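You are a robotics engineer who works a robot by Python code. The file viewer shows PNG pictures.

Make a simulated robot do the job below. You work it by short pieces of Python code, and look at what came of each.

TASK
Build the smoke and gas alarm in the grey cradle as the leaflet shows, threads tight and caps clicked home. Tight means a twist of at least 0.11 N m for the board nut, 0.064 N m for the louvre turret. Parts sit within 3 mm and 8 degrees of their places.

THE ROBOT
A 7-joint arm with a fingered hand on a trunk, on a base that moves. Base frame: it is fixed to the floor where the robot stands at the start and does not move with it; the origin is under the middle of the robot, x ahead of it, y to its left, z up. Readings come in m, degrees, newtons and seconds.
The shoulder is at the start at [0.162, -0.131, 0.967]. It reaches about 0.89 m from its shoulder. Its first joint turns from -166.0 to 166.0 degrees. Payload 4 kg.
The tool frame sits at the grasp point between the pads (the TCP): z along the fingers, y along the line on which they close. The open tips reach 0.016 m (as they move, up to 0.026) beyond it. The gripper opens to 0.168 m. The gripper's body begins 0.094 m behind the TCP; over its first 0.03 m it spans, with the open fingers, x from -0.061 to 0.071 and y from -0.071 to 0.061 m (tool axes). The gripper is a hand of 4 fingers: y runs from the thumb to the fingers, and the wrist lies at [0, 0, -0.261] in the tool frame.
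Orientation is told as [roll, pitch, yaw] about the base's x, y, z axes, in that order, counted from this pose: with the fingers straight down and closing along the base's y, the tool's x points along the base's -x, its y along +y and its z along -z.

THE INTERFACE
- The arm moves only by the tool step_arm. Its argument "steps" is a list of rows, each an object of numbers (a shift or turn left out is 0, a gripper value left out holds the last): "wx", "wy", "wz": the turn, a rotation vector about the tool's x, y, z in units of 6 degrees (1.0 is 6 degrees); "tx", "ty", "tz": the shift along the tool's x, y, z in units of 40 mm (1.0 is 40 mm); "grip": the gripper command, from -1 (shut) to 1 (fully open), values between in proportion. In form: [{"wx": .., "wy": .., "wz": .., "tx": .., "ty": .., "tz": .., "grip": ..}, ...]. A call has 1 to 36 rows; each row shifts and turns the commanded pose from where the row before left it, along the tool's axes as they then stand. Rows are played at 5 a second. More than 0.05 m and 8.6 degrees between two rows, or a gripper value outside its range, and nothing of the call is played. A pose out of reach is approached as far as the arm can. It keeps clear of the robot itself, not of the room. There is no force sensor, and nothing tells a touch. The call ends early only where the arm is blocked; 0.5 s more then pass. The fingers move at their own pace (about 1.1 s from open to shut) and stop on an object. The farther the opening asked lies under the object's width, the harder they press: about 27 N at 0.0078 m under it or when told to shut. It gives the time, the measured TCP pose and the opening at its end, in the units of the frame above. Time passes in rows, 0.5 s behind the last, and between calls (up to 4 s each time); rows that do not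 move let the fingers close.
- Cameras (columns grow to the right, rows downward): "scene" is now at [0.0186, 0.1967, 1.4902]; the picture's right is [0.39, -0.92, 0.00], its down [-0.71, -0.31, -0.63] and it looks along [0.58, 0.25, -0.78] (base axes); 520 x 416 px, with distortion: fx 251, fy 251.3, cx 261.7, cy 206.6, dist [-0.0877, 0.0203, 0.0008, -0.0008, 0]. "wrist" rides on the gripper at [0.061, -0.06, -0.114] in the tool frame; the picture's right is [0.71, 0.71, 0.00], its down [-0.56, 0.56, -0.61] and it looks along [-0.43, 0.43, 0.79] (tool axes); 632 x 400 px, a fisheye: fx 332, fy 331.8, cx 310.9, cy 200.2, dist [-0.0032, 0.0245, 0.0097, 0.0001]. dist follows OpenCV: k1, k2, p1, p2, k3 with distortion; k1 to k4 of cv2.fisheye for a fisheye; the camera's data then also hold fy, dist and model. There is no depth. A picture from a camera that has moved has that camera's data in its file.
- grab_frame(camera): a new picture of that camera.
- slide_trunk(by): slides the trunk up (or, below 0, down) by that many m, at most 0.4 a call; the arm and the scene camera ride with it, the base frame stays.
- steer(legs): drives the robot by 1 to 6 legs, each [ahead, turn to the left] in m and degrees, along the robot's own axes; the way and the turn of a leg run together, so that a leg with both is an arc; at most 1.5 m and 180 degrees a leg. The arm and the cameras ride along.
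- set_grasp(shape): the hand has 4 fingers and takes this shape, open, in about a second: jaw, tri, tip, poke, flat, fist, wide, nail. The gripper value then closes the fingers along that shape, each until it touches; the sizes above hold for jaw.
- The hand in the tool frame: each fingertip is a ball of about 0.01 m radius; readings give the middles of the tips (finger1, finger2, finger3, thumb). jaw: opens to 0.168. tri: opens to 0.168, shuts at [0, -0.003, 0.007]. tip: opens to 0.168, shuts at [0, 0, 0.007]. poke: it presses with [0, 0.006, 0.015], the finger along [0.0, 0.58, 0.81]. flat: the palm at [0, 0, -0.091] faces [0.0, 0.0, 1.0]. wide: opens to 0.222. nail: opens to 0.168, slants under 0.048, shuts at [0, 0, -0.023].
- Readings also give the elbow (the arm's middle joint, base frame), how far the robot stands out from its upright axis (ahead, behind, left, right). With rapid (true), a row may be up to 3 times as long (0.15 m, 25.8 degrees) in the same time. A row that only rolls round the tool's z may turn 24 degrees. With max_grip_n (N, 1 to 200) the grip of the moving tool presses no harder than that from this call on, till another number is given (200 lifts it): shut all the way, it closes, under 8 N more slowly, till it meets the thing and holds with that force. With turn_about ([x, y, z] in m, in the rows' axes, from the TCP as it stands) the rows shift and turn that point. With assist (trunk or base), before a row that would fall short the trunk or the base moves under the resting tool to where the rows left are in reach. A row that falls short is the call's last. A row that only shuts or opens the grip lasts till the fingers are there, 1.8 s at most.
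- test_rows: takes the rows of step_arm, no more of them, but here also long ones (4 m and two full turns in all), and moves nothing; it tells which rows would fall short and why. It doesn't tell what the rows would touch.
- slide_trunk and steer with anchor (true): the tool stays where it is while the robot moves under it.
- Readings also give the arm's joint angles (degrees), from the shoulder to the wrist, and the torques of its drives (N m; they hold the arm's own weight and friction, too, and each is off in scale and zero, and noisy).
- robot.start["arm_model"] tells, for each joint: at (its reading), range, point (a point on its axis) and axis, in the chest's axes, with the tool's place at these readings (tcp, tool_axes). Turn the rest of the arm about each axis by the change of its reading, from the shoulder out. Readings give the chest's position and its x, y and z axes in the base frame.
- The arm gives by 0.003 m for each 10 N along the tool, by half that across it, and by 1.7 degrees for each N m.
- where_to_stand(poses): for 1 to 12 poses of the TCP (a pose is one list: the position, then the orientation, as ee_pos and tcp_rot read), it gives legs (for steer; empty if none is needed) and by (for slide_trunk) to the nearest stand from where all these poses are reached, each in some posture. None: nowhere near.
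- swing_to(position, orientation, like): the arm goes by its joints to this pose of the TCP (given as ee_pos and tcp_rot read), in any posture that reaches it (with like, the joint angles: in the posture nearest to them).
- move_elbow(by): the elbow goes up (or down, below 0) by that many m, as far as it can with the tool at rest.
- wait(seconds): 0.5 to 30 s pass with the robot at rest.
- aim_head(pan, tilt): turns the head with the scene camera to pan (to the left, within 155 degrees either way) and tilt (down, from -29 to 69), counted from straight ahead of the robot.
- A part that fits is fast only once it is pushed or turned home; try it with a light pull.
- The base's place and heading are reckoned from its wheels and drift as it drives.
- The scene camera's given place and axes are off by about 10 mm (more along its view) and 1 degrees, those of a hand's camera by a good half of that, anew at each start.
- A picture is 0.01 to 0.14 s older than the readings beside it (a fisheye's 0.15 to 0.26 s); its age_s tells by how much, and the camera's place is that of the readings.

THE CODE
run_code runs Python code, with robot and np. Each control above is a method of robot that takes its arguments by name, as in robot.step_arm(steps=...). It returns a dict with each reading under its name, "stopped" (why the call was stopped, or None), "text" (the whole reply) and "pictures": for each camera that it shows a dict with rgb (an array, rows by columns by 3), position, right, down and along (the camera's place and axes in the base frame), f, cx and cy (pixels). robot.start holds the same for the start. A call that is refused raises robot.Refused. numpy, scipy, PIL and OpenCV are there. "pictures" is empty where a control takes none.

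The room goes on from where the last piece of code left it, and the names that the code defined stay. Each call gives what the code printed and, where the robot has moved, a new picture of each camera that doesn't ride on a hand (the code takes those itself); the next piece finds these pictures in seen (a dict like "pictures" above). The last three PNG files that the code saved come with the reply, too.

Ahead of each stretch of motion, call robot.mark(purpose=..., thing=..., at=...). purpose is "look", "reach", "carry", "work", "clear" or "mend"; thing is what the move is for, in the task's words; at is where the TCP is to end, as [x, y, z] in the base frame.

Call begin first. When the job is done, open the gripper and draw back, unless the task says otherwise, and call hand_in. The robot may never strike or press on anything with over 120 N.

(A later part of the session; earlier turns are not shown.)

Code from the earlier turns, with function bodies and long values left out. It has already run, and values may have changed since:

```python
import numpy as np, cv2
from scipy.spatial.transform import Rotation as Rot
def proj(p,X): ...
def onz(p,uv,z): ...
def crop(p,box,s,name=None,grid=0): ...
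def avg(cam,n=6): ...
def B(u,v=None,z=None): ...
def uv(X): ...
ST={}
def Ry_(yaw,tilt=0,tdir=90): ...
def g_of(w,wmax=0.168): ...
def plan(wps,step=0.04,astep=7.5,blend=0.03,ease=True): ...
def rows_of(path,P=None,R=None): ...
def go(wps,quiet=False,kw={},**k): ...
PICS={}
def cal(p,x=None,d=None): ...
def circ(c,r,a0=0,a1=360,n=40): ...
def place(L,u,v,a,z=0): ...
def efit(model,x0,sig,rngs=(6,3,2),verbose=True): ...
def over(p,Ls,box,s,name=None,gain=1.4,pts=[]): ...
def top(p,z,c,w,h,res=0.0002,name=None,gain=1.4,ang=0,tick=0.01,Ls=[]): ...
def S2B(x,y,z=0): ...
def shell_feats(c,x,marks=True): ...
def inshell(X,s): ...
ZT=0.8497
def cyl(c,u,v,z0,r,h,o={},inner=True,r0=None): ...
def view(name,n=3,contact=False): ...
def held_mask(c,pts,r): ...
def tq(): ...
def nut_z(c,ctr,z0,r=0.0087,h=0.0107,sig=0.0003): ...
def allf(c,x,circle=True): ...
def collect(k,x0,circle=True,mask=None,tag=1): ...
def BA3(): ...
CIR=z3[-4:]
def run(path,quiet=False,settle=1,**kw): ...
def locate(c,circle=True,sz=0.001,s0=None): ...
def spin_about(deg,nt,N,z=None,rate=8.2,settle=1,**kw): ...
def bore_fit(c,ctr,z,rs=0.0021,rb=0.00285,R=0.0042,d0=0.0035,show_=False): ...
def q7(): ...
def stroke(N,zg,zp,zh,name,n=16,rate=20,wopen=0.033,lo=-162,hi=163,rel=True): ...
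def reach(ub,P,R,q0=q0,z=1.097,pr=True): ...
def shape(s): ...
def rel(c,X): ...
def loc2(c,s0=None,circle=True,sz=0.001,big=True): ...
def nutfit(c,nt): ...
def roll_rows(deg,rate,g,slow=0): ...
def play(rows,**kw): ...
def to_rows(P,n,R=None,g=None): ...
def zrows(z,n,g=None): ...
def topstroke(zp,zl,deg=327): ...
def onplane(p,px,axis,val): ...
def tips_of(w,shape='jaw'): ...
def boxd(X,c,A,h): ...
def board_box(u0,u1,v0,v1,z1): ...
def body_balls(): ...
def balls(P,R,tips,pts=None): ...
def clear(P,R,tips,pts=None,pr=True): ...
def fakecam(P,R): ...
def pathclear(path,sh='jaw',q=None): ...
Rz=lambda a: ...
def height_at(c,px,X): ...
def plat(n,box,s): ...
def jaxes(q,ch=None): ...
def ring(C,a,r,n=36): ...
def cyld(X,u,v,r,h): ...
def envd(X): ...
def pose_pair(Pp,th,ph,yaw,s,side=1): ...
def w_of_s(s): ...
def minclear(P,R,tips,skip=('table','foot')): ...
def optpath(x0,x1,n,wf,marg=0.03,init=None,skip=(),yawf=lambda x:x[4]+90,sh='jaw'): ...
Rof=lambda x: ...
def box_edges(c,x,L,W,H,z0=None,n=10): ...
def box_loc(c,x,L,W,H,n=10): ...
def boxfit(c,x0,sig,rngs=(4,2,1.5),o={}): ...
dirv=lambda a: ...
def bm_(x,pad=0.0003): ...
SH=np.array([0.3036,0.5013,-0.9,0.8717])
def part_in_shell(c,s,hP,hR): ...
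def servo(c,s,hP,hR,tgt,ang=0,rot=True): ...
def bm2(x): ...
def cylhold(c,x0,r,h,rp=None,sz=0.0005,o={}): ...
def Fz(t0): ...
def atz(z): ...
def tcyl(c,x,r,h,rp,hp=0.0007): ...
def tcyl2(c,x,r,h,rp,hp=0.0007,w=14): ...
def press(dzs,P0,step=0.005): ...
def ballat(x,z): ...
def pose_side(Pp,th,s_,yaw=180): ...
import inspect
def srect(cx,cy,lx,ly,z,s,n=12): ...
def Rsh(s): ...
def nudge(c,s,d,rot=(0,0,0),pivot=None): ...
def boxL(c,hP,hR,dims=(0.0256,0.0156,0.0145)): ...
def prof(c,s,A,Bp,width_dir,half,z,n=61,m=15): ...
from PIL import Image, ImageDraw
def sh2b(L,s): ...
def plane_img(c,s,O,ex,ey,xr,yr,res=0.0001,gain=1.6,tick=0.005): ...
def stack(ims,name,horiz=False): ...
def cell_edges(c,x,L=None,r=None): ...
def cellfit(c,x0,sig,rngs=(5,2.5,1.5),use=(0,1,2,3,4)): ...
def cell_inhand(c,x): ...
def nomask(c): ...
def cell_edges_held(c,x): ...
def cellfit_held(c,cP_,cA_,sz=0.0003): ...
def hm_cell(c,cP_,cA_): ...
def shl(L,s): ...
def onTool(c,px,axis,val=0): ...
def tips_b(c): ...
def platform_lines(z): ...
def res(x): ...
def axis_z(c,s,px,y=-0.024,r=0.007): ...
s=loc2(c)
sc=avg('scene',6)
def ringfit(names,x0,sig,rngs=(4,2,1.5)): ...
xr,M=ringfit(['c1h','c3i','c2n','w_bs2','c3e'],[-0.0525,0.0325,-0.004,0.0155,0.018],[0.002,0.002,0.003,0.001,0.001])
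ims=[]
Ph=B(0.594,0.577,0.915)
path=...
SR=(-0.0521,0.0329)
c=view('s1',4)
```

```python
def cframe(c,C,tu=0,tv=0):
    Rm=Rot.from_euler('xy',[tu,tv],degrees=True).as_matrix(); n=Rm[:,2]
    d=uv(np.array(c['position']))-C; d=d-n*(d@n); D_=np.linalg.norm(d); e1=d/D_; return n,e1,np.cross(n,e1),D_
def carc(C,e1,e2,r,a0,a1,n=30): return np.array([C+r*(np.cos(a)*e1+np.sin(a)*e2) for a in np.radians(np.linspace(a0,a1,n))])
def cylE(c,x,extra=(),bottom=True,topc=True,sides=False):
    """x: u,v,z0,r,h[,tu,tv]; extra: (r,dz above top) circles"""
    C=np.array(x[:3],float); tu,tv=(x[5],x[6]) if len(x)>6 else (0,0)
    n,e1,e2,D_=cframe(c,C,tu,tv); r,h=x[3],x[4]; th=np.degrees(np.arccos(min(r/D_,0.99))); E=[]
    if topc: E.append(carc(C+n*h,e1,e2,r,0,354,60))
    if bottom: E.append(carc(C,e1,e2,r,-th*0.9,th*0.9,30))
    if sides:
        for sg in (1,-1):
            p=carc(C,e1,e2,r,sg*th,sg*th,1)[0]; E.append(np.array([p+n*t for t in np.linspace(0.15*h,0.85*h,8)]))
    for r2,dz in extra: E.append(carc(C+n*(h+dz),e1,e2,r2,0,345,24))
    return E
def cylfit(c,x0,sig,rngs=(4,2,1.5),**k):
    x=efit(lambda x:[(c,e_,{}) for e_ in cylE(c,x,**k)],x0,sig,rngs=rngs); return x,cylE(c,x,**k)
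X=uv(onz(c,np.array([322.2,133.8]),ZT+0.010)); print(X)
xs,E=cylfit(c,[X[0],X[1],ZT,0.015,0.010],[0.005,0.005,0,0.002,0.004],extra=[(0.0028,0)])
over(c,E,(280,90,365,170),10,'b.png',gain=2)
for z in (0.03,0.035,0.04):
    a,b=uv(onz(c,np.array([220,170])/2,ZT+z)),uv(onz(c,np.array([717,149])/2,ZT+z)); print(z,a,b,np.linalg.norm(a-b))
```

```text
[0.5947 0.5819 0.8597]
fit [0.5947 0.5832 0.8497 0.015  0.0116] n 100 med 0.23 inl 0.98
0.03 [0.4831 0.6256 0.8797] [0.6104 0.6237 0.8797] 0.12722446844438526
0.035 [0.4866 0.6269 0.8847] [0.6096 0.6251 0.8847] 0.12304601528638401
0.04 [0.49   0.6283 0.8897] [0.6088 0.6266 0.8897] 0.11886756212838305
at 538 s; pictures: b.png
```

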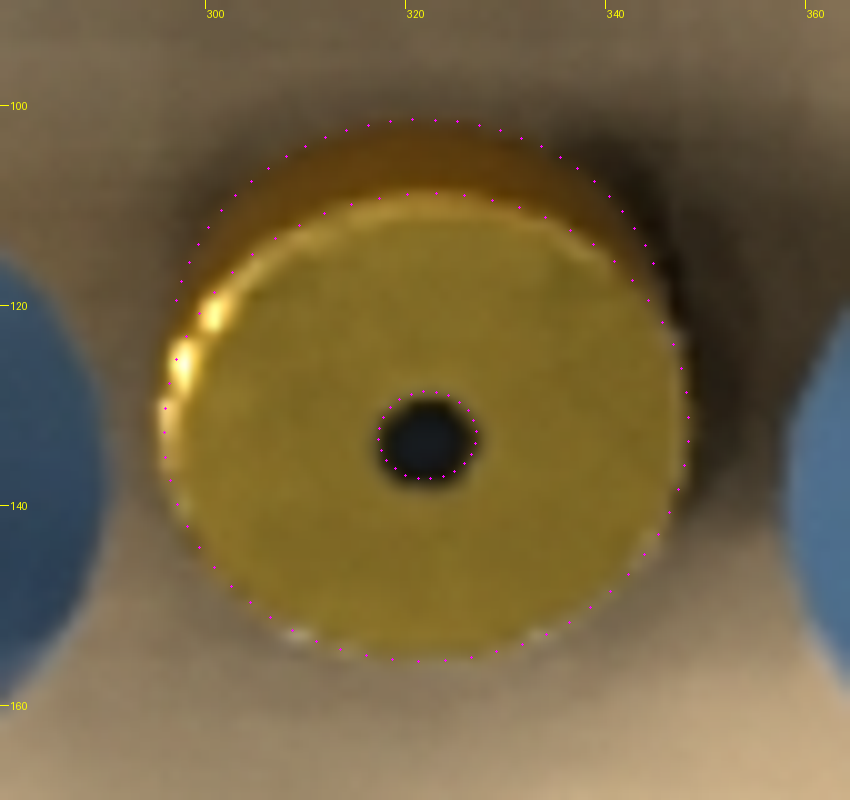

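```python
t0=np.array(ST['r']['joint torques'])
Rg=Ry_(186); Pg=B(xs[0],xs[1]-0.0003,0.8672)
go([dict(P=Pg+np.array([0,0,0.026]),R=Rg,g=g_of(0.039),step=0.02),dict(P=Pg,R=Rg,step=0.009)],kw=dict(settle=2))
print(Fz(t0),ST['r']['fingertips'])
c=view('s2',3)
xs2,E=cylfit(c,list(xs),[0.005,0.005,0.004,0,0],extra=[(0.0028,0.0003)])
over(c,E,(250,120,400,240),7,'b.png',gain=2)
print(c['tR'].T@(B(*xs2[:3])-c['tP']))
```

```text
t 539.9 uvz [0.5955 0.5818 0.8674] rot [-0.1, -0.2, -174.2] w 0.0395 jaw stop None
  q [100.8, 54.0, 60.2, 51.6, 0.1, 68.4, 63.2] tq [-0.03, -0.31, -17.62, -4.58, 0.05, -0.32, -0.02] chestz 1.1015 base [0.1439 0.204 ] 134.3
  err uvz mm [ 0.9 -1.1  0.2] deg [-0.09  0.2  -0.2 ]
[-0.7 -0.8  4.5] [[0.028, 0.0003, 0.0058], [-0.0007, 0.0289, 0.0056], [-0.029, -0.0003, 0.0066], [0.0007, -0.0289, 0.0065]]
fit [0.5956 0.5822 0.8496 0.015  0.0116] n 78 med 0.29 inl 0.96
[0.0003 0.0013 0.018 ]
at 540 s; pictures: scene, b.png
```

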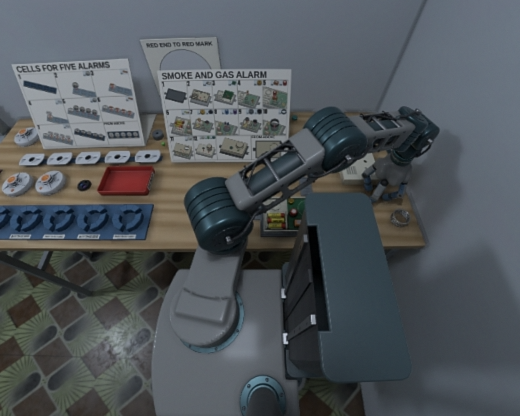

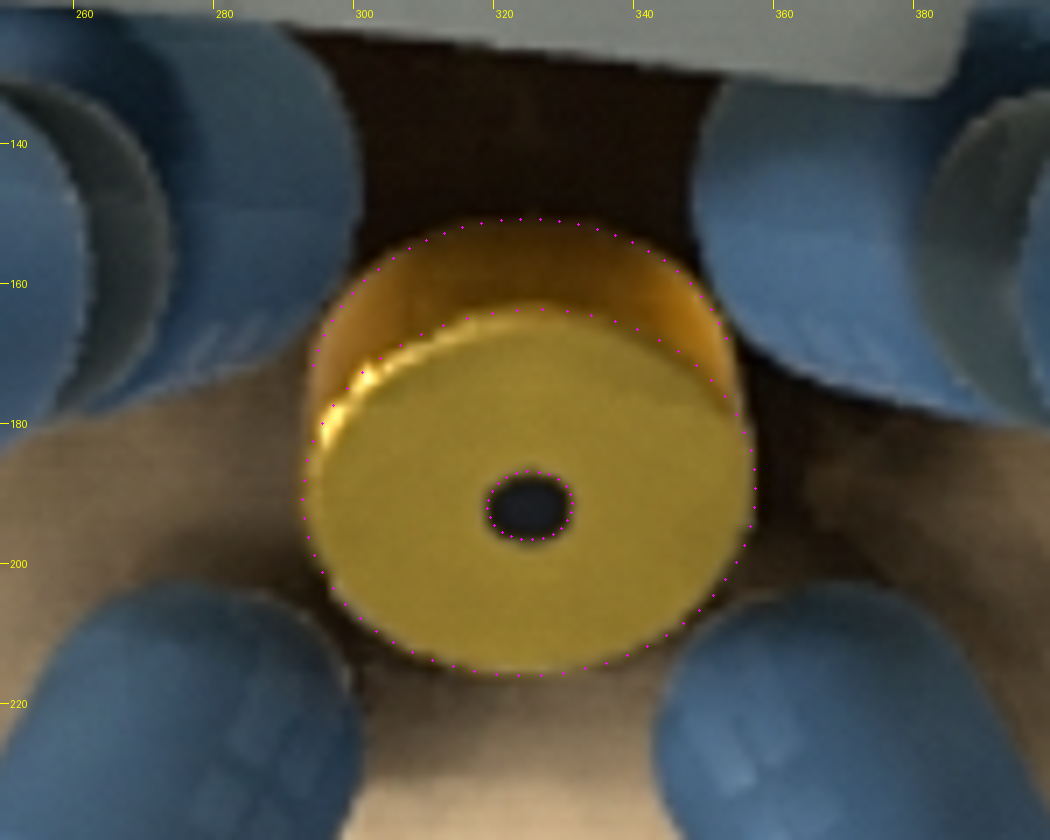

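```python
play([dict(grip=-1),dict(),dict(),dict()],max_grip_n=7)
P0=ST['cP'].copy()
robot.mark(purpose="carry",thing="sounder",at=[float(a) for a in B(*S2B(SR[0],SR[1],0.014))])
go([dict(P=P0+np.array([0,0,0.016]),step=0.006)],kw=dict(settle=2))
c1=view('s3',3); print(ST['r']['fingertips'],ST['r']['grip_width'])
def held_cyl(c,hp,r,h,extra,sz=0.002,st=2.0,bottom=True,rngs=(4,2,1.5),hn=None):
    C=uv(c['tP']+c['tR']@hp); n=uv(c['tR']@(np.array([0,0,-1.]) if hn is None else hn))
    x0=[C[0],C[1],C[2],r,h,-np.degrees(np.arcsin(n[1])),np.degrees(np.arcsin(n[0]))]
    x,E=cylfit(c,x0,[0.005,0.005,sz,0,0,st,st],rngs=rngs,extra=extra,bottom=bottom)
    n=Rot.from_euler('xy',x[5:7],degrees=True).as_matrix()[:,2]
    return x,E,c['tR'].T@(B(*x[:3])-c['tP']),c['tR'].T@B(*n)
x_,E,hp,hn=held_cyl(c1,np.array([0,0.0005,0.018]),0.015,0.0116,[(0.0028,0.0003)]); print(hp,hn)
over(c1,E,(250,120,400,240),7,'b.png',gain=2)
```

```text
t 541.2 q7 63.0 P [0.596  0.5819 0.867 ] err [ 1.4 -1.  -0.2] tq [0.54, -0.63, -17.29, -5.06, 0.08, 0.1, -0.03] tips [[23, 0, 7], [0, 21, 7], [-22, -1, 6], [0, -22, 6]]
t 542.7 uvz [0.5951 0.5818 0.8802] rot [0.0, -0.3, -174.2] w 0.029 jaw stop None
  q [101.2, 53.4, 59.0, 51.2, 0.5, 70.1, 63.1] tq [0.31, -0.14, -19.5, -5.64, 0.0, 0.0, 0.0] chestz 1.1015 base [0.1439 0.204 ] 134.3
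  err uvz mm [ 0.4 -1.1 -3. ] deg [-0.23  0.19 -0.2 ]
[[0.0226, -0.0003, 0.0069], [0.0, 0.0214, 0.0068], [-0.0221, -0.0007, 0.0059], [0.0002, -0.022, 0.0063]] 0.029
fit [0.5955 0.5834 0.8651 0.015  0.0116 4.122  0.2035] n 36 med 0.19 inl 1.0
[ 0.0011 -0.0006  0.0156] [-0.0583  0.0488 -0.9971]
at 543 s; pictures: scene, b.png
```

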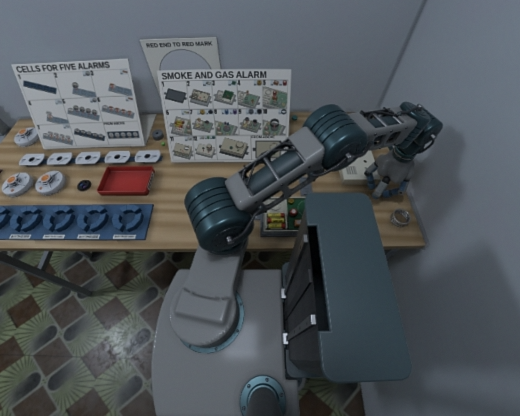

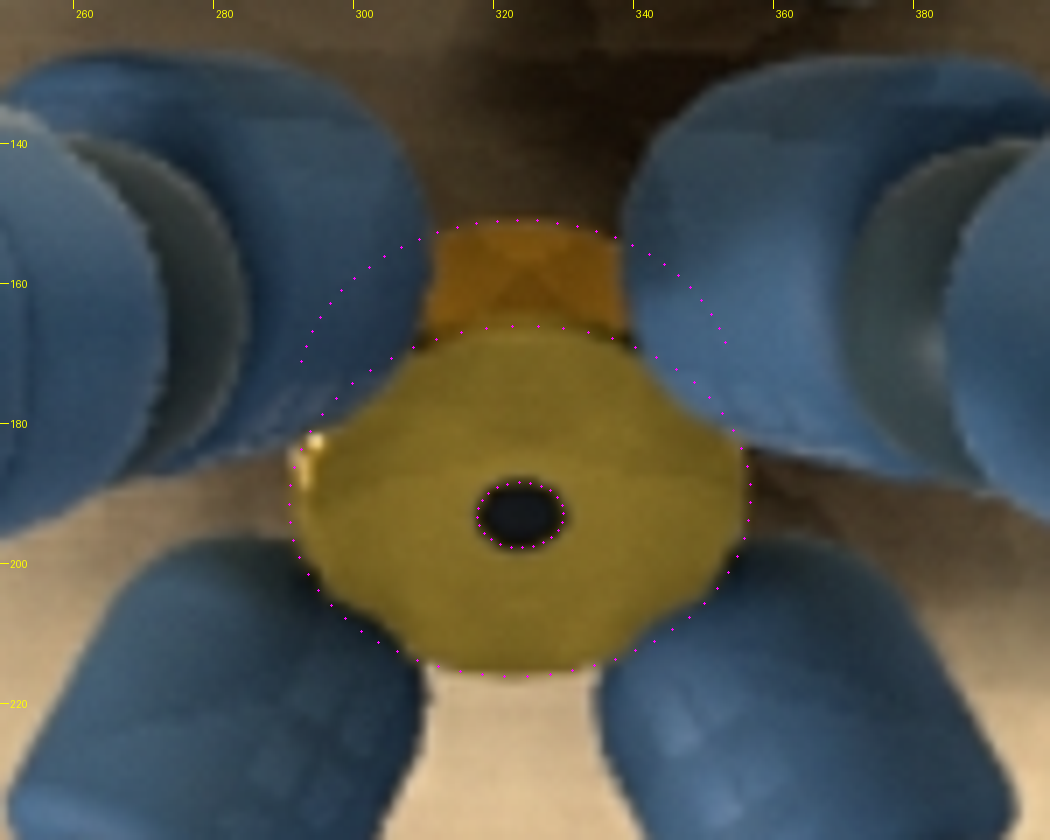

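```python
def snd_model(c,x):
    C=np.array(x[:3],float); n,e1,e2,D_=cframe(c,C,x[3],x[4])
    return [carc(C,e1,e2,0.015,-24,24,12),carc(C+n*0.0116,e1,e2,0.015,160,200,10),carc(C+n*0.0116,e1,e2,0.015,80,102,7),carc(C+n*0.0116,e1,e2,0.015,-102,-80,7),carc(C+n*0.012,e1,e2,0.0028,0,345,20)]
def held_fit(c,hp,model,sz=0.001,st=0.7,rngs=(3,2,1.5)):
    C=uv(c['tP']+c['tR']@hp); n=uv(c['tR']@np.array([0,0,-1.])); q=nomask(c)
    x=efit(lambda x:[(q,e_,{}) for e_ in model(c,x)],[C[0],C[1],C[2],-np.degrees(np.arcsin(n[1])),np.degrees(np.arcsin(n[0]))],[0.005,0.005,sz,st,st],rngs=rngs)
    return x,model(c,x),c['tR'].T@(B(*x[:3])-c['tP'])
x_,E,hp=held_fit(c1,np.array([0.0003,0.0003,0.0178]),snd_model); print(hp)
Rt=Ry_(180); Ph=B(*S2B(SR[0],SR[1],0.010))-Rt@hp
P0=ST['cP'].copy()
go([dict(P=P0+B(0,-0.004,0.03),step=0.015),dict(P=P0+B(-0.04,-0.015,0.055),R=Ry_(185),step=0.03),dict(P=Ph+B(0.015,0,0.032),R=Rt,step=0.035),dict(P=Ph,R=Rt,step=0.012)],kw=dict(settle=2))
c=view('s4',4)
cm=held_mask(c,[c['tP']+c['tR']@(hp-np.array([0,0,0.006]))],0.0175)
s=loc2(cm); x_,E,hp2=held_fit(c,hp,snd_model); print(hp2,inshell(x_[:3],s))
def shcirc(cx,cy,z,r,s,n=60): return place(np.array([[cx+r*np.cos(a),cy+r*np.sin(a),z] for a in np.linspace(0,2*np.pi,n,endpoint=False)]),*s)
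over(c,E+[shcirc(*SR,-0.0047,0.0156,s),shcirc(*SR,-0.0047,0.0179,s)],(250,100,400,230),7,'b.png',gain=2); crop(c,(0,0,632,400),2,'a.png')
```

```text
fit [0.5957 0.5817 0.8631 0.8465 0.1494] n 54 med 0.24 inl 1.0
[-0.      0.0007  0.0175]
t 546.6 uvz [0.25   0.5376 0.8992] rot [0.0, -0.4, -180.0] w 0.029 jaw stop None
  q [42.7, 99.1, 22.0, 112.4, 0.1, 46.1, 82.0] tq [0.23, -0.1, -12.97, -4.67, -0.09, 0.03, -0.02] chestz 1.1045 base [0.1439 0.204 ] 134.3
  err uvz mm [ 1.   1.5 -0.5] deg [-0.28  0.28  0.  ]
Traceback (most recent call last):
  File "code117", line 4, in <lambda>
    s=efit(lambda x:allf(c,x,circle),s0,[.005,.005,.6,0.0003],rngs=(10,6,3),verbose=False) if big else s0
                    ~~~~^^^^^^^^^^^^
  File "code83", line 3, in allf
    return shell_feats(c,x)+([(c,place(circ(CIR[:3],CIR[3],n=60),*x),dict(ridge=True))] if circle else [])
           ~~~~~~~~~~~^^^^^
  File "code64", line 13, in shell_feats
    if marks: out+=[(c,place(L,*x),dict(wts=[1,-0.6,-0.4],minc=6)) for L in reds(xr)]
                                                                            ~~~~^^^^
  File "code64", line 7, in reds
    xa,xb,y0,dy,hw,hh,zz=x
    ^^^^^^^^^^^^^^^^^^^^
ValueError: not enough values to unpack (expected 7, got 5)
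at 547 s; pictures: scene
```

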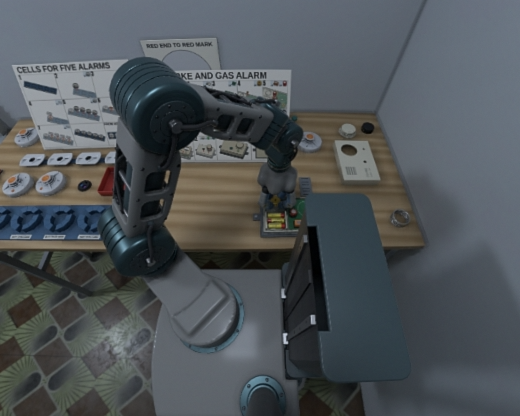

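```python
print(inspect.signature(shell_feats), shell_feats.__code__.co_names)
F=shell_feats(c,[0,0,0,0],marks=False)
for f in F: print(np.round(f[1].min(0),4),np.round(f[1].max(0),4),len(f[1]),f[2])
def allf(c,x,circle=True):
    return shell_feats(c,x,marks=False)+([(c,place(circ(CIR[:3],CIR[3],n=60),*x),dict(ridge=True))] if circle else [])
s=loc2(cm); x_,E,hp2=held_fit(c,hp,snd_model); print(hp2,inshell(x_[:3],s))
def shcirc(cx,cy,z,r,s,n=60): return place(np.array([[cx+r*np.cos(a),cy+r*np.sin(a),z] for a in np.linspace(0,2*np.pi,n,endpoint=False)]),*s)
over(c,E+[shcirc(*SR,-0.0047,0.0156,s),shcirc(*SR,-0.0047,0.0179,s)],(250,100,400,230),7,'b.png',gain=2); over(c,[f[1] for f in allf(c,s)],(0,0,632,400),2,'a.png')
```

```text
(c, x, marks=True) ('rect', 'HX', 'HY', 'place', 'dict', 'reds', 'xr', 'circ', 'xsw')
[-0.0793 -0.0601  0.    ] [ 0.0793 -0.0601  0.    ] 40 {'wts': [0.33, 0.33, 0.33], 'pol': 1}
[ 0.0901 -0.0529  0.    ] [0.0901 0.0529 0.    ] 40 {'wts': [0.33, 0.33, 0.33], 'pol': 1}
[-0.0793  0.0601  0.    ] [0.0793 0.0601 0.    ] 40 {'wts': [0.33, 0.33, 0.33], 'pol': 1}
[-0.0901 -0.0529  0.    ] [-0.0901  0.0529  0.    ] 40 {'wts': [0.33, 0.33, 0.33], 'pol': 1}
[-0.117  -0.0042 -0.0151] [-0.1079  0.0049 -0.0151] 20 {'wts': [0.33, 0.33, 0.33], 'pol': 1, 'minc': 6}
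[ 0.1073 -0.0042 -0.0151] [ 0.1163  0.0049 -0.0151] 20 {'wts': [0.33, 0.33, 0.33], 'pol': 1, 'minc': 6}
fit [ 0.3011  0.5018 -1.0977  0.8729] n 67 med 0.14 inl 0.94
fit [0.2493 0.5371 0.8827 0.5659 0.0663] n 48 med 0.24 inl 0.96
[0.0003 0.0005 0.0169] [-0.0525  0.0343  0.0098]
at 547 s; pictures: b.png, a.png
```

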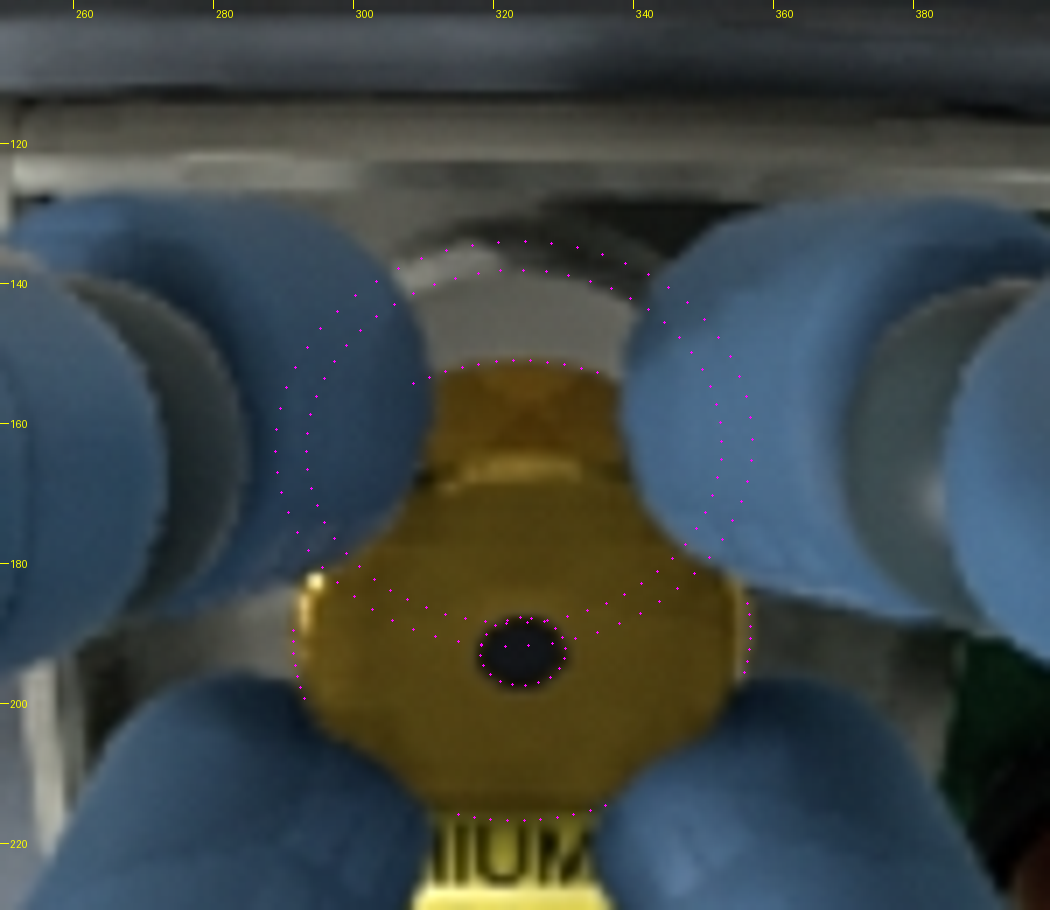

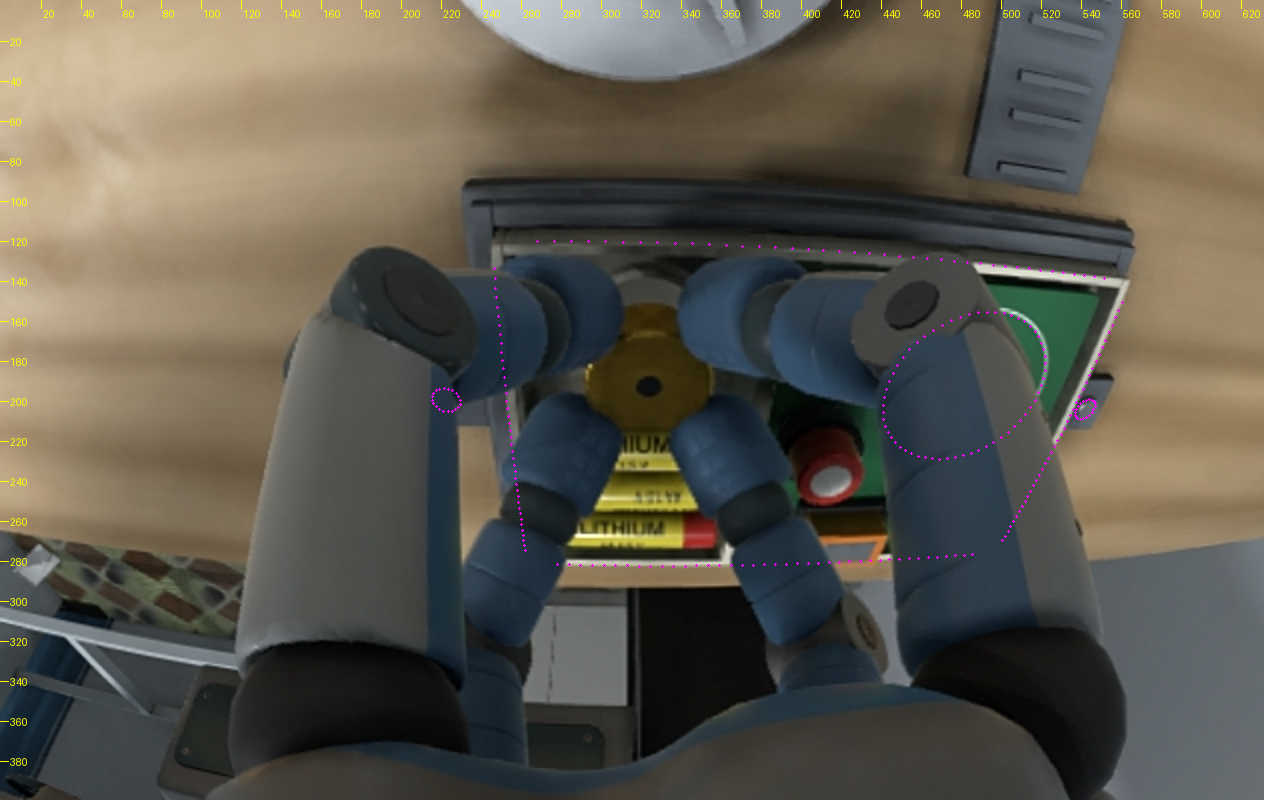

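```python
GOOD=[]
for nm,s0 in [('c1h',[0.3042,0.5001,-0.68,0.8712]),('c2n',[0.3036,0.5003,-0.58,0.872]),('w_bs2',[0.3039,0.4998,-0.62,0.8719]),('c1d',[0.3032,0.5006,-0.28,0.8695]),('c2j',[0.304,0.501,-0.51,0.8715]),('c3d',[0.3021,0.5031,-0.41,0.8724]),('w_bh',[0.3042,0.5004,-0.62,0.8724]),('brown12',[0.304,0.5006,-0.5,0.8718]),('red3',[0.304,0.5006,-0.5,0.8718]),('nut2k',[0.304,0.5006,-0.5,0.8718])]:
    p=cal(nm); 
    if p.get('mask') is None: continue
    GOOD.append((nm,p,loc2(p,s0,big=False)))
ims=[]
for nm,p,s_ in GOOD[3:4]+[('s4',c,[0.3013,0.5024,-0.4,0.8729])]:
    y0=-0.085 if nm=='c1d' else 0.055
    ims.append(plane_img(p,s_,(0,0,-0.0222),(1,0,0),(0,1,0),(-0.115,0.115),(y0,y0+0.03),res=0.0002,tick=0.01))
stack(ims,'a.png')
```

```text
fit [ 0.3042  0.5001 -0.7022  0.8712] n 119 med 0.13 inl 0.97
fit [ 0.3036  0.5004 -0.6079  0.872 ] n 142 med 0.07 inl 0.99
fit [ 0.3039  0.4999 -0.589   0.8719] n 212 med 0.21 inl 0.95
fit [ 0.3031  0.5006 -0.3025  0.8695] n 132 med 0.1 inl 0.95
fit [ 0.304   0.5011 -0.5417  0.8715] n 147 med 0.08 inl 0.97
fit [ 0.3021  0.5032 -0.4761  0.8724] n 163 med 0.12 inl 0.91
fit [ 0.3041  0.5005 -0.6015  0.8725] n 98 med 0.14 inl 0.95
fit [ 0.3037  0.5007 -0.4268  0.8703] n 151 med 0.26 inl 0.94
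fit [ 0.3046  0.502  -0.4022  0.8716] n 177 med 0.3 inl 0.89
fit [ 0.3039  0.5005 -0.9317  0.8703] n 86 med 0.28 inl 0.85
at 547 s; pictures: a.png
```

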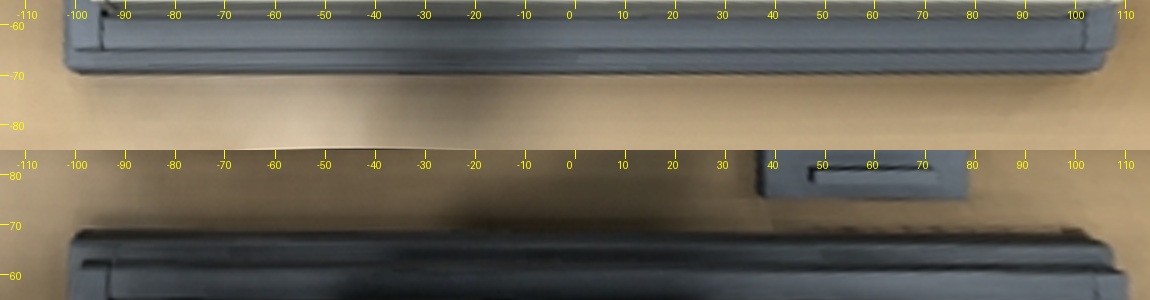

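```python
def cradle_feats(c,s,k):
    dx,dy,da,hxb,hyb,hxt,hyt,zt=k; cam=inshell(uv(np.array(c['position'])),s); out=[]
    for ax_,sg in ((0,1),(0,-1),(1,1),(1,-1)):
        hb,ht=(hxb,hxt) if ax_==0 else (hyb,hyt); o=cam[ax_]*sg
        if o>hb+0.012: h,z=hb,-0.0222
        elif o<hb-0.035: h,z=ht,zt
        else: continue
        ts=np.r_[np.linspace(-0.06,-0.02,10),np.linspace(0.02,0.06,10)] if ax_==0 else np.linspace(-0.09,0.09,40)
        for T_ in ([ts[:10],ts[10:]] if ax_==0 else [ts]):
            L=np.array([[sg*h,t,z] if ax_==0 else [t,sg*h,z] for t in T_])
            out.append((c,place(place(L,dx,dy,da,0),*s),dict(wts=[1,0,-1],minc=4)))
    return out
KC=efit(lambda k:sum([cradle_feats(p,s_,k) for nm,p,s_ in GOOD[:8]],[]),[0,0,0,0.0995,0.0692,0.098,0.068,-0.008],[0.002,0.002,0.5,0.002,0.002,0.003,0.003,0.006],rngs=(6,3,2,1.5))
def cell_feats(c,s):
    out=[]
    for (x_,y_,a_) in ((-0.0513,-0.0058,0),(-0.0529,-0.024,180),(-0.0513,-0.042,0)):
        C=place(np.array([[x_,y_,-0.0025]]),*s)[0]
        E=cell_edges(c,[C[0],C[1],a_+s[2],C[2],0,0.0484,0.007]); out.append((c,E[4],dict(wts=[0,1,0],minc=6)))
    return out
def ring_feats(c,s): return [(c,shcirc(*SR,-0.0047,r_,s,40),{}) for r_ in (0.0156,0.0179)]
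FE=dict(shell=True,circle=True,cradle=True,cells=True,ring=False)
def allf(c,x,circle=True):
    o=shell_feats(c,x,marks=False) if FE['shell'] else shell_feats(c,x,marks=False)[4:]
    if circle and FE['circle']: o=o+[(c,place(circ(CIR[:3],CIR[3],n=60),*x),dict(ridge=True))]
    if FE['cradle']: o=o+cradle_feats(c,x,KC)
    if FE['cells']: o=o+cell_feats(c,x)
    if FE['ring']: o=o+ring_feats(c,x)
    return o
FE['ring']=True
s=loc2(cm,[0.3013,0.5024,-0.4,0.8725],big=False); print(inshell(x_[:3],s))
over(c,[f[1] for f in allf(c,s)],(200,70,580,300),3.4,'a.png')
```

```text
fit [-0.0002  0.0006 -0.0619  0.0996  0.0703  0.0982  0.0676 -0.0088] n 364 med 0.19 inl 0.88
fit [ 0.3012  0.5017 -1.0655  0.8729] n 106 med 0.26 inl 0.83
[-0.0526  0.0344  0.0098]
at 547 s; pictures: a.png
```

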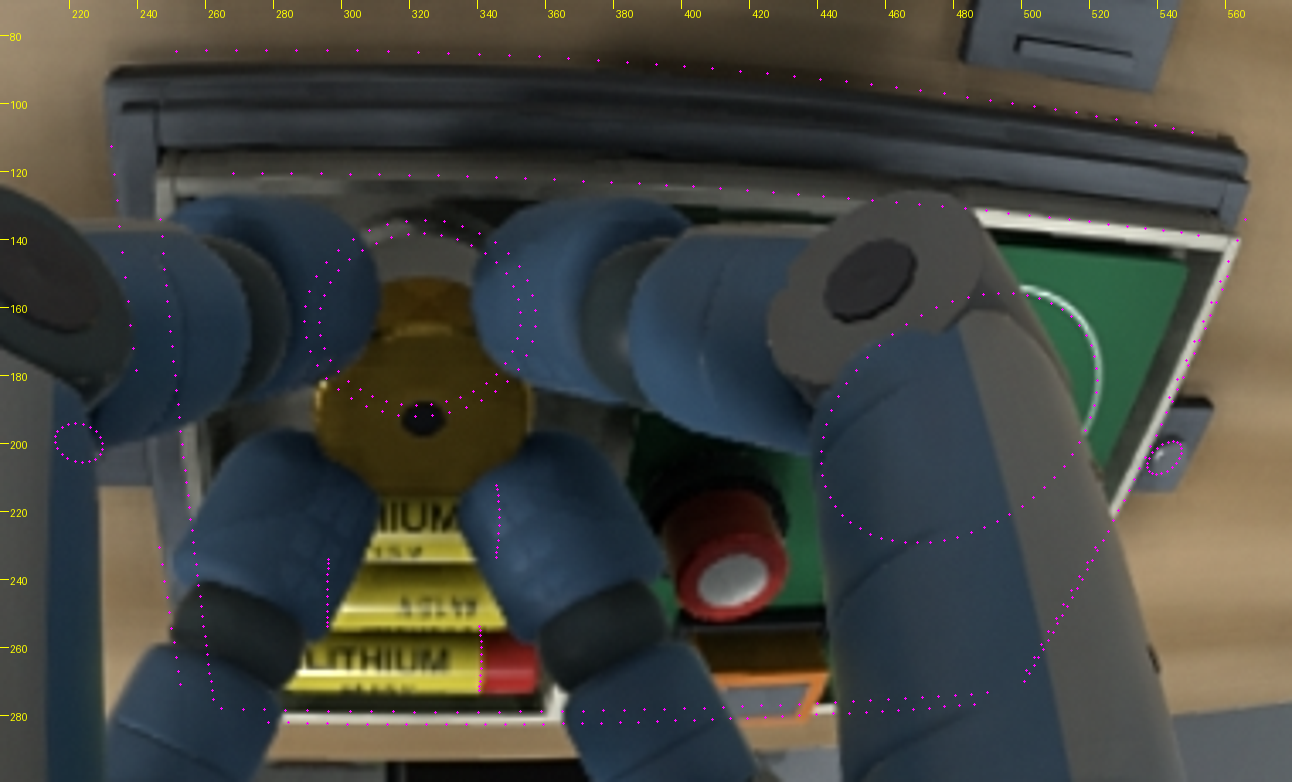

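```python
BACK=[]
for nm in ('red7','red13','nut1L','nut1v'):
    p=cal(nm); FE.update(cradle=False,cells=False,ring=False); BACK.append((nm,p,loc2(p,[0.304,0.5008,-0.5,0.8718],big=False)))
KC=efit(lambda k:sum([cradle_feats(p,s_,k) for nm,p,s_ in GOOD[:8]+BACK],[]),[0,-0.0006,0,0.0995,0.0691,0.098,0.0672,-0.009],[0.001,0.001,0.3,0.001,0.001,0.003,0.003,0.006],rngs=(2.5,2,1.5))
FE.update(cradle=True,cells=True,ring=True)
s=loc2(cm,[0.3013,0.5024,-0.4,0.8725],big=False); Xs=inshell(x_[:3],s); print(Xs)
hp=(hp+hp2)/2
t0=np.array(ST['r']['joint torques'])
P1,_=nudge(c,s,(SR[0]-Xs[0],SR[1]-Xs[1],-0.011))
go([dict(P=P1,step=0.006)],kw=dict(settle=2))
c=view('s5',4); print(Fz(t0))
cm=held_mask(c,[c['tP']+c['tR']@(hp-np.array([0,0,0.006]))],0.0165)
s=loc2(cm,s,big=False); x_,E,hp2=held_fit(c,hp,snd_model,sz=0.0003); Xs=inshell(x_[:3],s); print(hp2,Xs)
over(c,E+[shcirc(*SR,-0.0047,0.0156,s),shcirc(*SR,-0.0047,0.0179,s)],(270,115,380,225),9,'b.png',gain=2.5)
```

```text
fit [ 0.3037  0.4999 -0.6166  0.8717] n 120 med 0.28 inl 0.86
fit [ 0.3038  0.5012 -0.2948  0.87  ] n 124 med 0.28 inl 0.94
fit [ 0.3006  0.5038 -1.3033  0.8744] n 42 med 0.27 inl 0.93
fit [ 0.3026  0.4985 -0.721   0.8716] n 131 med 0.15 inl 0.94
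fit [-0.0017  0.     -0.0535  0.098   0.0697  0.0956  0.0638 -0.004 ] n 507 med 0.23 inl 0.87
fit [ 0.3012  0.5017 -0.8809  0.8731] n 130 med 0.35 inl 0.93
[-0.0524  0.0346  0.0097]
t 547.7 uvz [0.2493 0.5347 0.8877] rot [0.0, -0.4, -180.0] w 0.029 jaw stop None
  q [42.6, 99.5, 23.2, 113.2, 0.1, 44.1, 81.8] tq [0.68, -0.25, -12.87, -4.8, 0.01, -0.02, -0.06] chestz 1.1045 base [0.1439 0.204 ] 134.3
  err uvz mm [ 0.   0.2 -1. ] deg [-0.28  0.28  0.  ]
[-0.5  0.1  0.3]
fit [ 0.3027  0.5017 -0.6212  0.8725] n 131 med 0.28 inl 0.79
fit [ 0.2497  0.5347  0.8718 -0.8186  0.0957] n 51 med 0.27 inl 0.94
[0.0001 0.0007 0.0168] [-0.0534  0.0324 -0.0007]
at 548 s; pictures: scene, b.png
```

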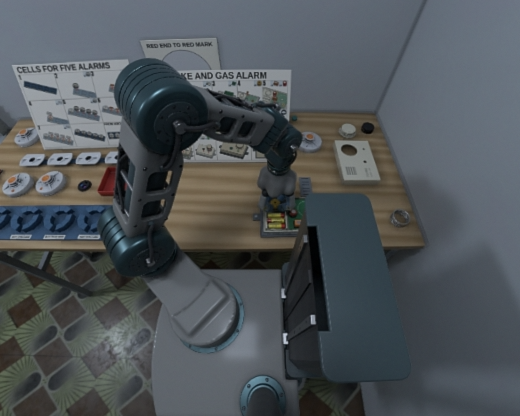

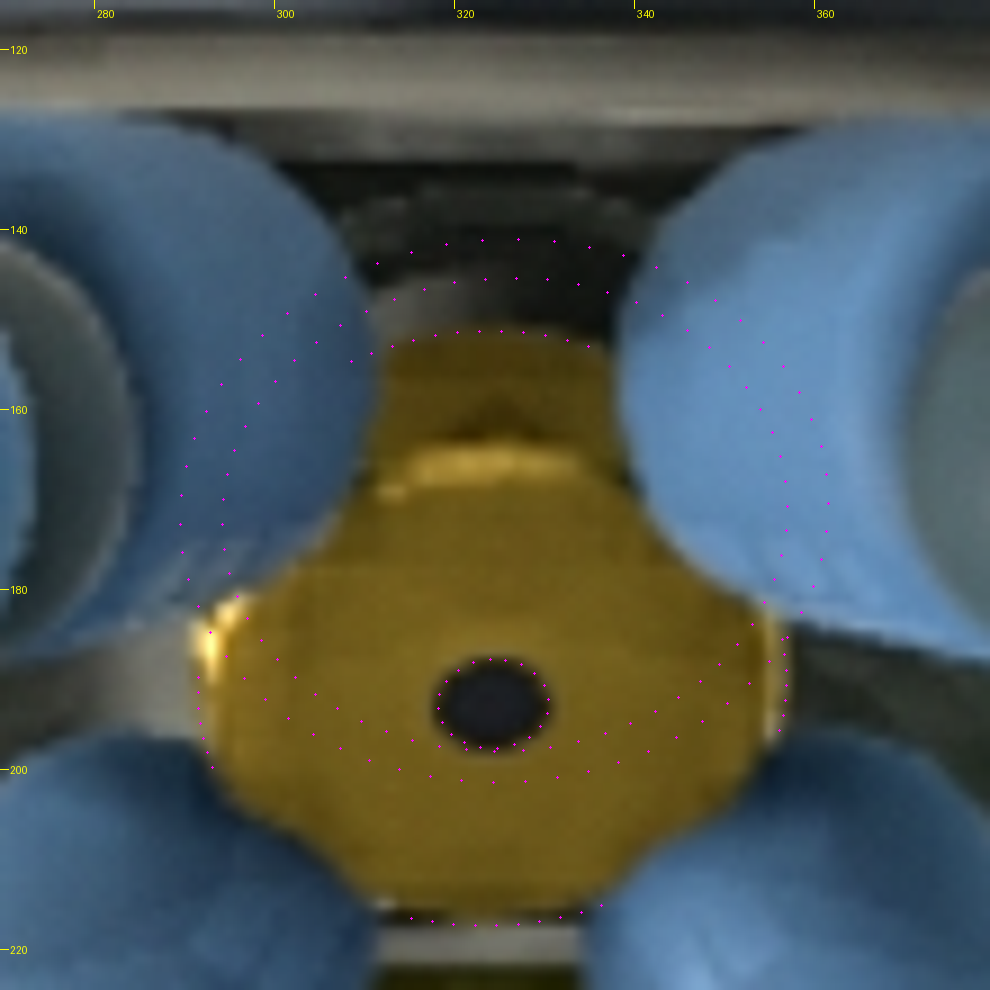

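```python
FE.update(cradle=False,cells=True,ring=True)
s=loc2(cm,[0.3015,0.5018,-0.5,0.8725],big=False); print(inshell(x_[:3],s))
ims=[plane_img(c,s,(0,0,0),(1,0,0),(0,1,0),(-0.1,0.1),(-0.07,0.07),res=0.00016,tick=0.01,gain=1.8)]
d=ImageDraw.Draw(ims[0])
for hx,hy in ((0.09,0.06),(0.0873,0.0573)): d.rectangle([(0.1-hx)/0.00016,(0.07-hy)/0.00016,(0.1+hx)/0.00016,(0.07+hy)/0.00016],outline=(255,0,255))
stack(ims,'a.png')
over(c,[f[1] for f in allf(c,s)],(230,100,420,310),5,'b.png',gain=1.8)
```

```text
fit [ 0.3028  0.5021 -1.0445  0.8722] n 82 med 0.21 inl 0.9
[-0.0536  0.0316 -0.0004]
at 548 s; pictures: a.png, b.png
```

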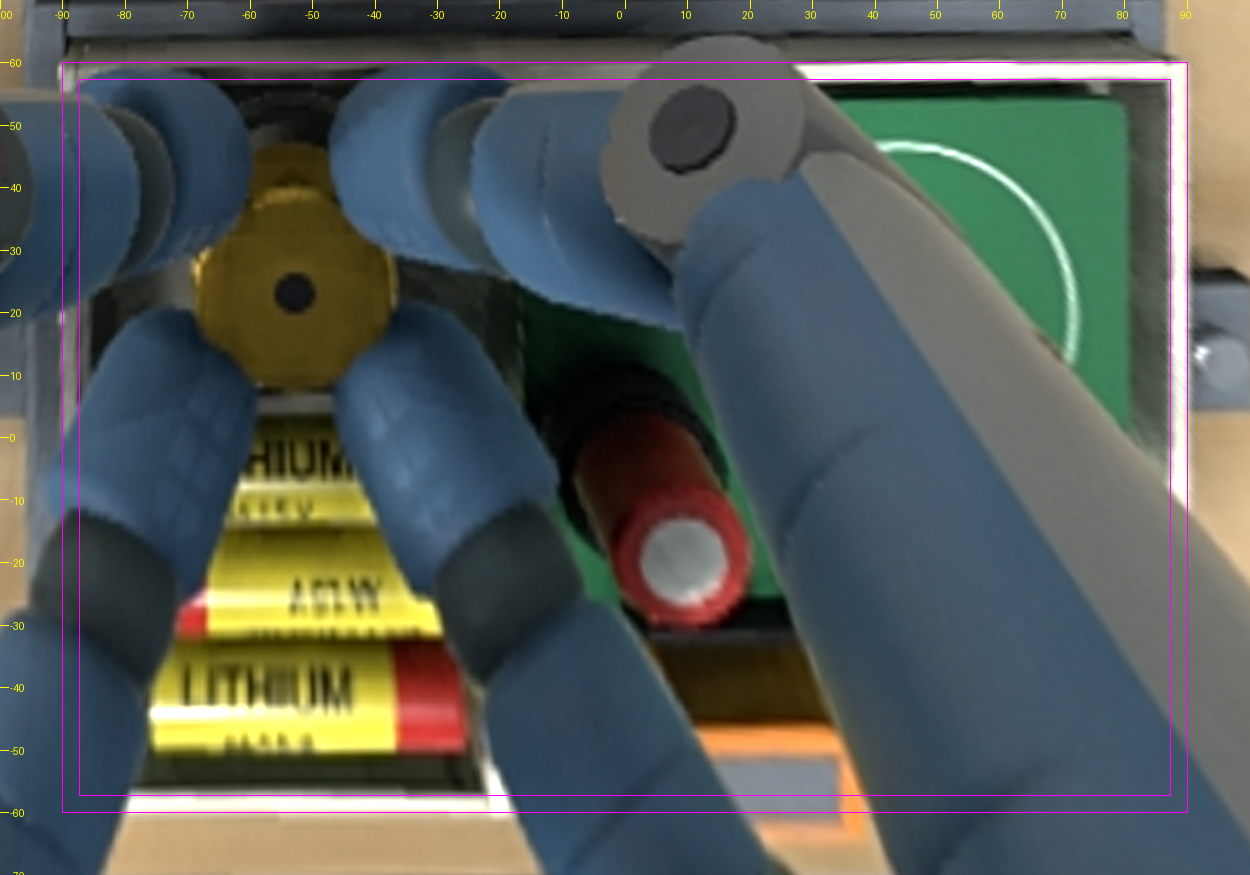

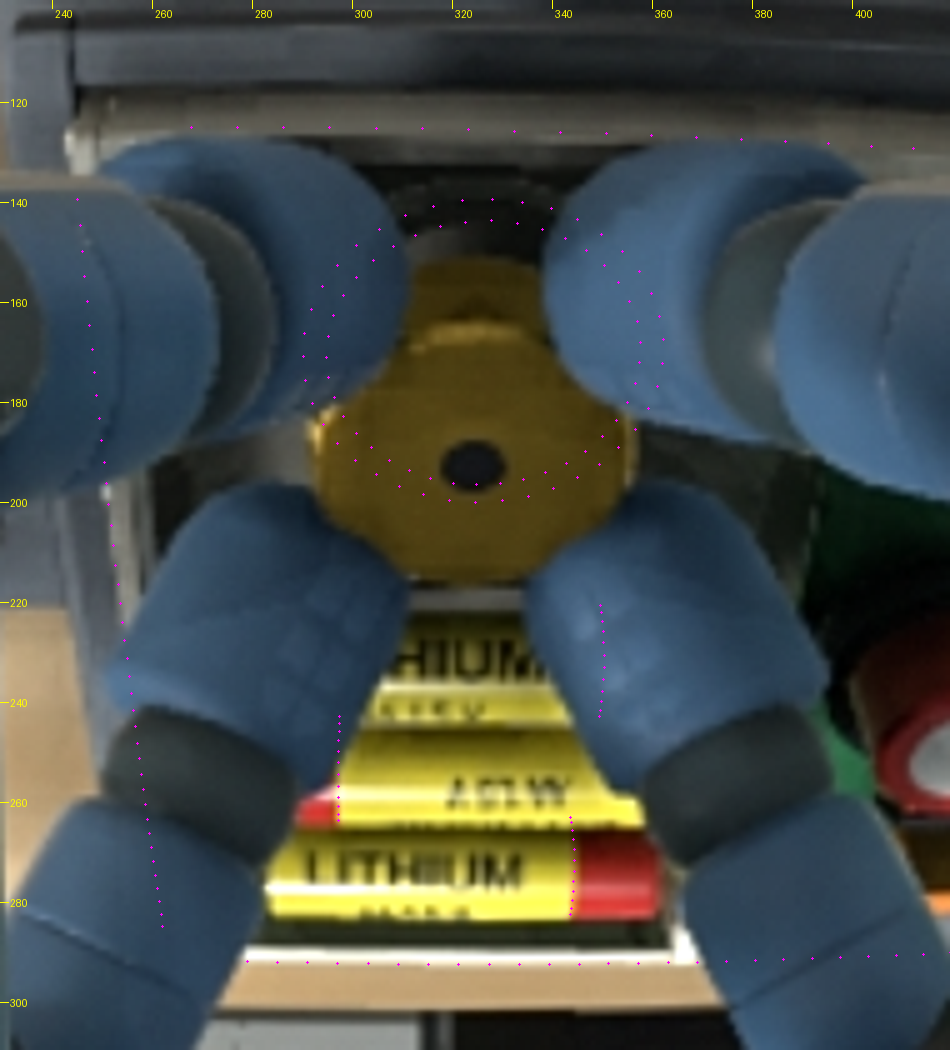

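```python
P1,_=nudge(c,s,(0.0011,0.0004,-0.001))
go([dict(P=P1,step=0.003),dict(P=P1+np.array([0,0,-0.0045]),step=0.003)],kw=dict(settle=2))
print(Fz(t0),ST['r']['fingertips'])
c=view('s6',4,contact=True)
cm=held_mask(c,[c['tP']+c['tR']@(hp-np.array([0,0,0.006]))],0.0165)
s=loc2(cm,s,big=False); x_,E,hp2=held_fit(c,hp,snd_model,sz=0.0003); Xs=inshell(x_[:3],s); print(hp2,Xs)
over(c,E+[shcirc(*SR,-0.0047,0.0156,s),shcirc(*SR,-0.0047,0.0179,s)],(270,115,380,225),9,'b.png',gain=2.5)
```

```text
t 549.1 uvz [0.2501 0.5341 0.8823] rot [0.0, -0.2, -180.0] w 0.0296 jaw stop None
  q [42.7, 99.7, 23.9, 113.4, 0.1, 43.0, 81.6] tq [-0.04, -0.06, -11.59, -4.2, 0.06, -0.45, 0.02] chestz 1.1045 base [0.1439 0.204 ] 134.4
  err uvz mm [-0.3 -0.8 -0.9] deg [-0.14  0.14  0.  ]
[-1.4 -0.8  5.1] [[0.0226, -0.0003, 0.0069], [0.0, 0.0214, 0.0068], [-0.0221, -0.0007, 0.0059], [0.0002, -0.022, 0.0063]]
fit [ 0.3006  0.5019 -0.8422  0.8714] n 78 med 0.16 inl 0.87
fit [ 0.2493  0.5343  0.8656 -0.2598 -0.2276] n 54 med 0.24 inl 0.98
[0.     0.0005 0.0168] [-0.0518  0.0315 -0.0058]
at 549 s; pictures: scene, b.png
```

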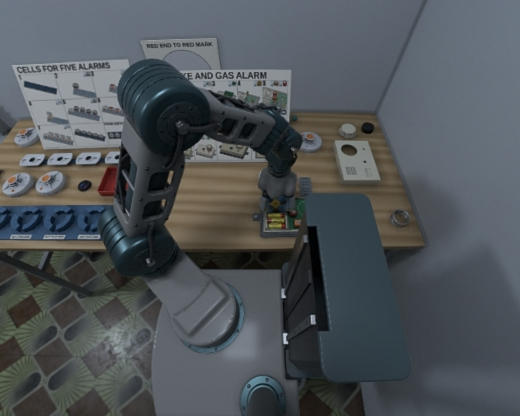

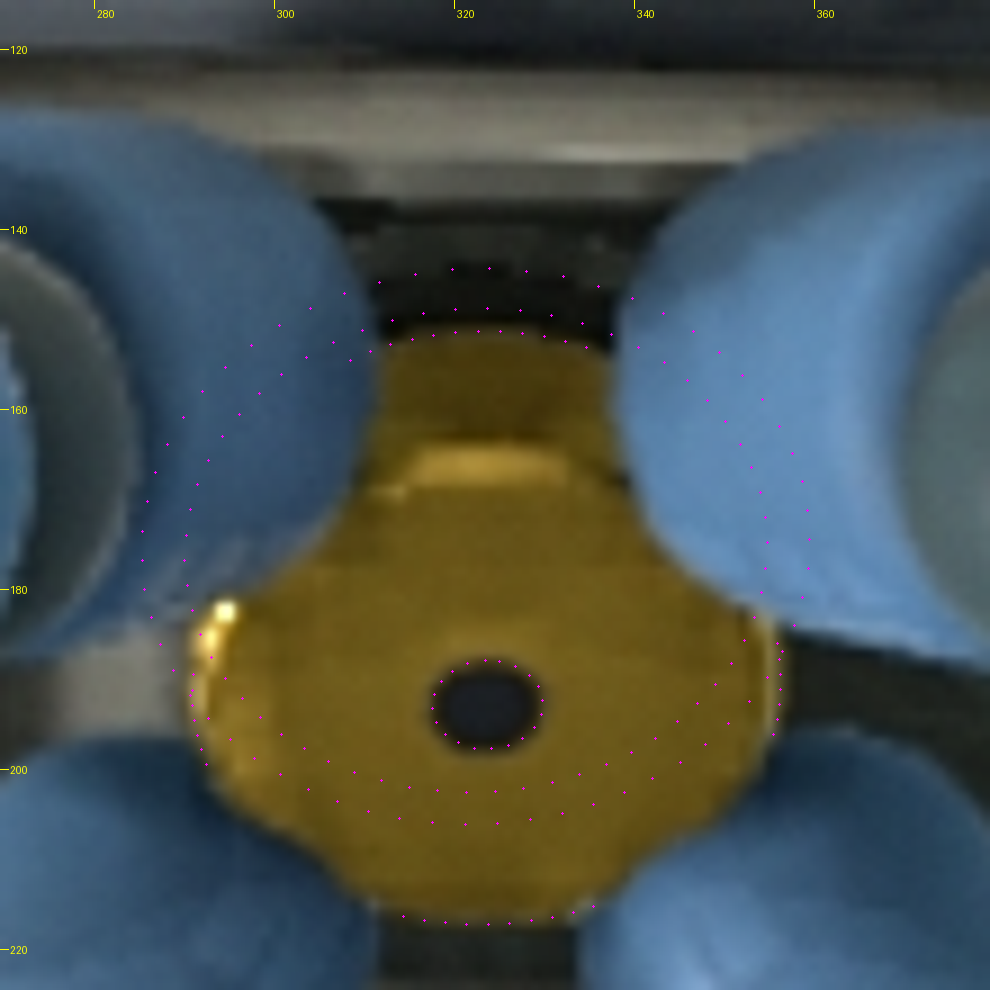

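```python
P0=ST['cP'].copy()
robot.mark(purpose="work",thing="sounder",at=[float(a) for a in P0+np.array([0,0,0.006])])
play([dict(grip=g_of(0.037)),dict()],max_grip_n=200)
go([dict(P=P0+B(0,0,0.016),step=0.01)],kw=dict(settle=2),quiet=True)
c=view('s7',4); s=loc2(c,s,big=False)
C=place(np.array([[*SR,-0.0095]]),*s)[0]
def snd2(c,x):
    C=np.array(x[:3],float); n,e1,e2,D_=cframe(c,C,x[3],x[4])
    return [carc(C+n*0.0116,e1,e2,0.015,70,290,40),carc(C+n*0.012,e1,e2,0.0028,0,345,20)]
x_=efit(lambda x:[(c,e_,{}) for e_ in snd2(c,x)],[*C,0,0],[0.0005,0.0005,0.005,3,3],rngs=(6,3,1.5)); print(inshell(x_[:3],s))
over(c,snd2(c,x_)+[shcirc(*SR,-0.0047,0.0179,s)],(270,100,380,210),9,'b.png',gain=2.5)
```

```text
t 550.5 q7 81.5 P [0.2511 0.5325 0.881 ] err [ 0.7 -2.4 -2.2] tq [-0.48, -1.47, -13.01, -5.34, -0.81, -0.56, -0.01] tips [[24, 0, 4], [0, 25, 6], [-26, 0, 6], [0, -25, 5]]
  err uvz mm [-0.6 -0.7 -1.4] deg [-0.14  0.14  0.1 ]
fit [ 0.3014  0.5024 -0.79    0.8732] n 79 med 0.21 inl 0.89
fit [ 0.2501  0.5363  0.8697 -3.4982 -1.5985] n 35 med 0.19 inl 0.94
[-0.0518  0.0332 -0.0036]
at 552 s; pictures: scene, b.png
```

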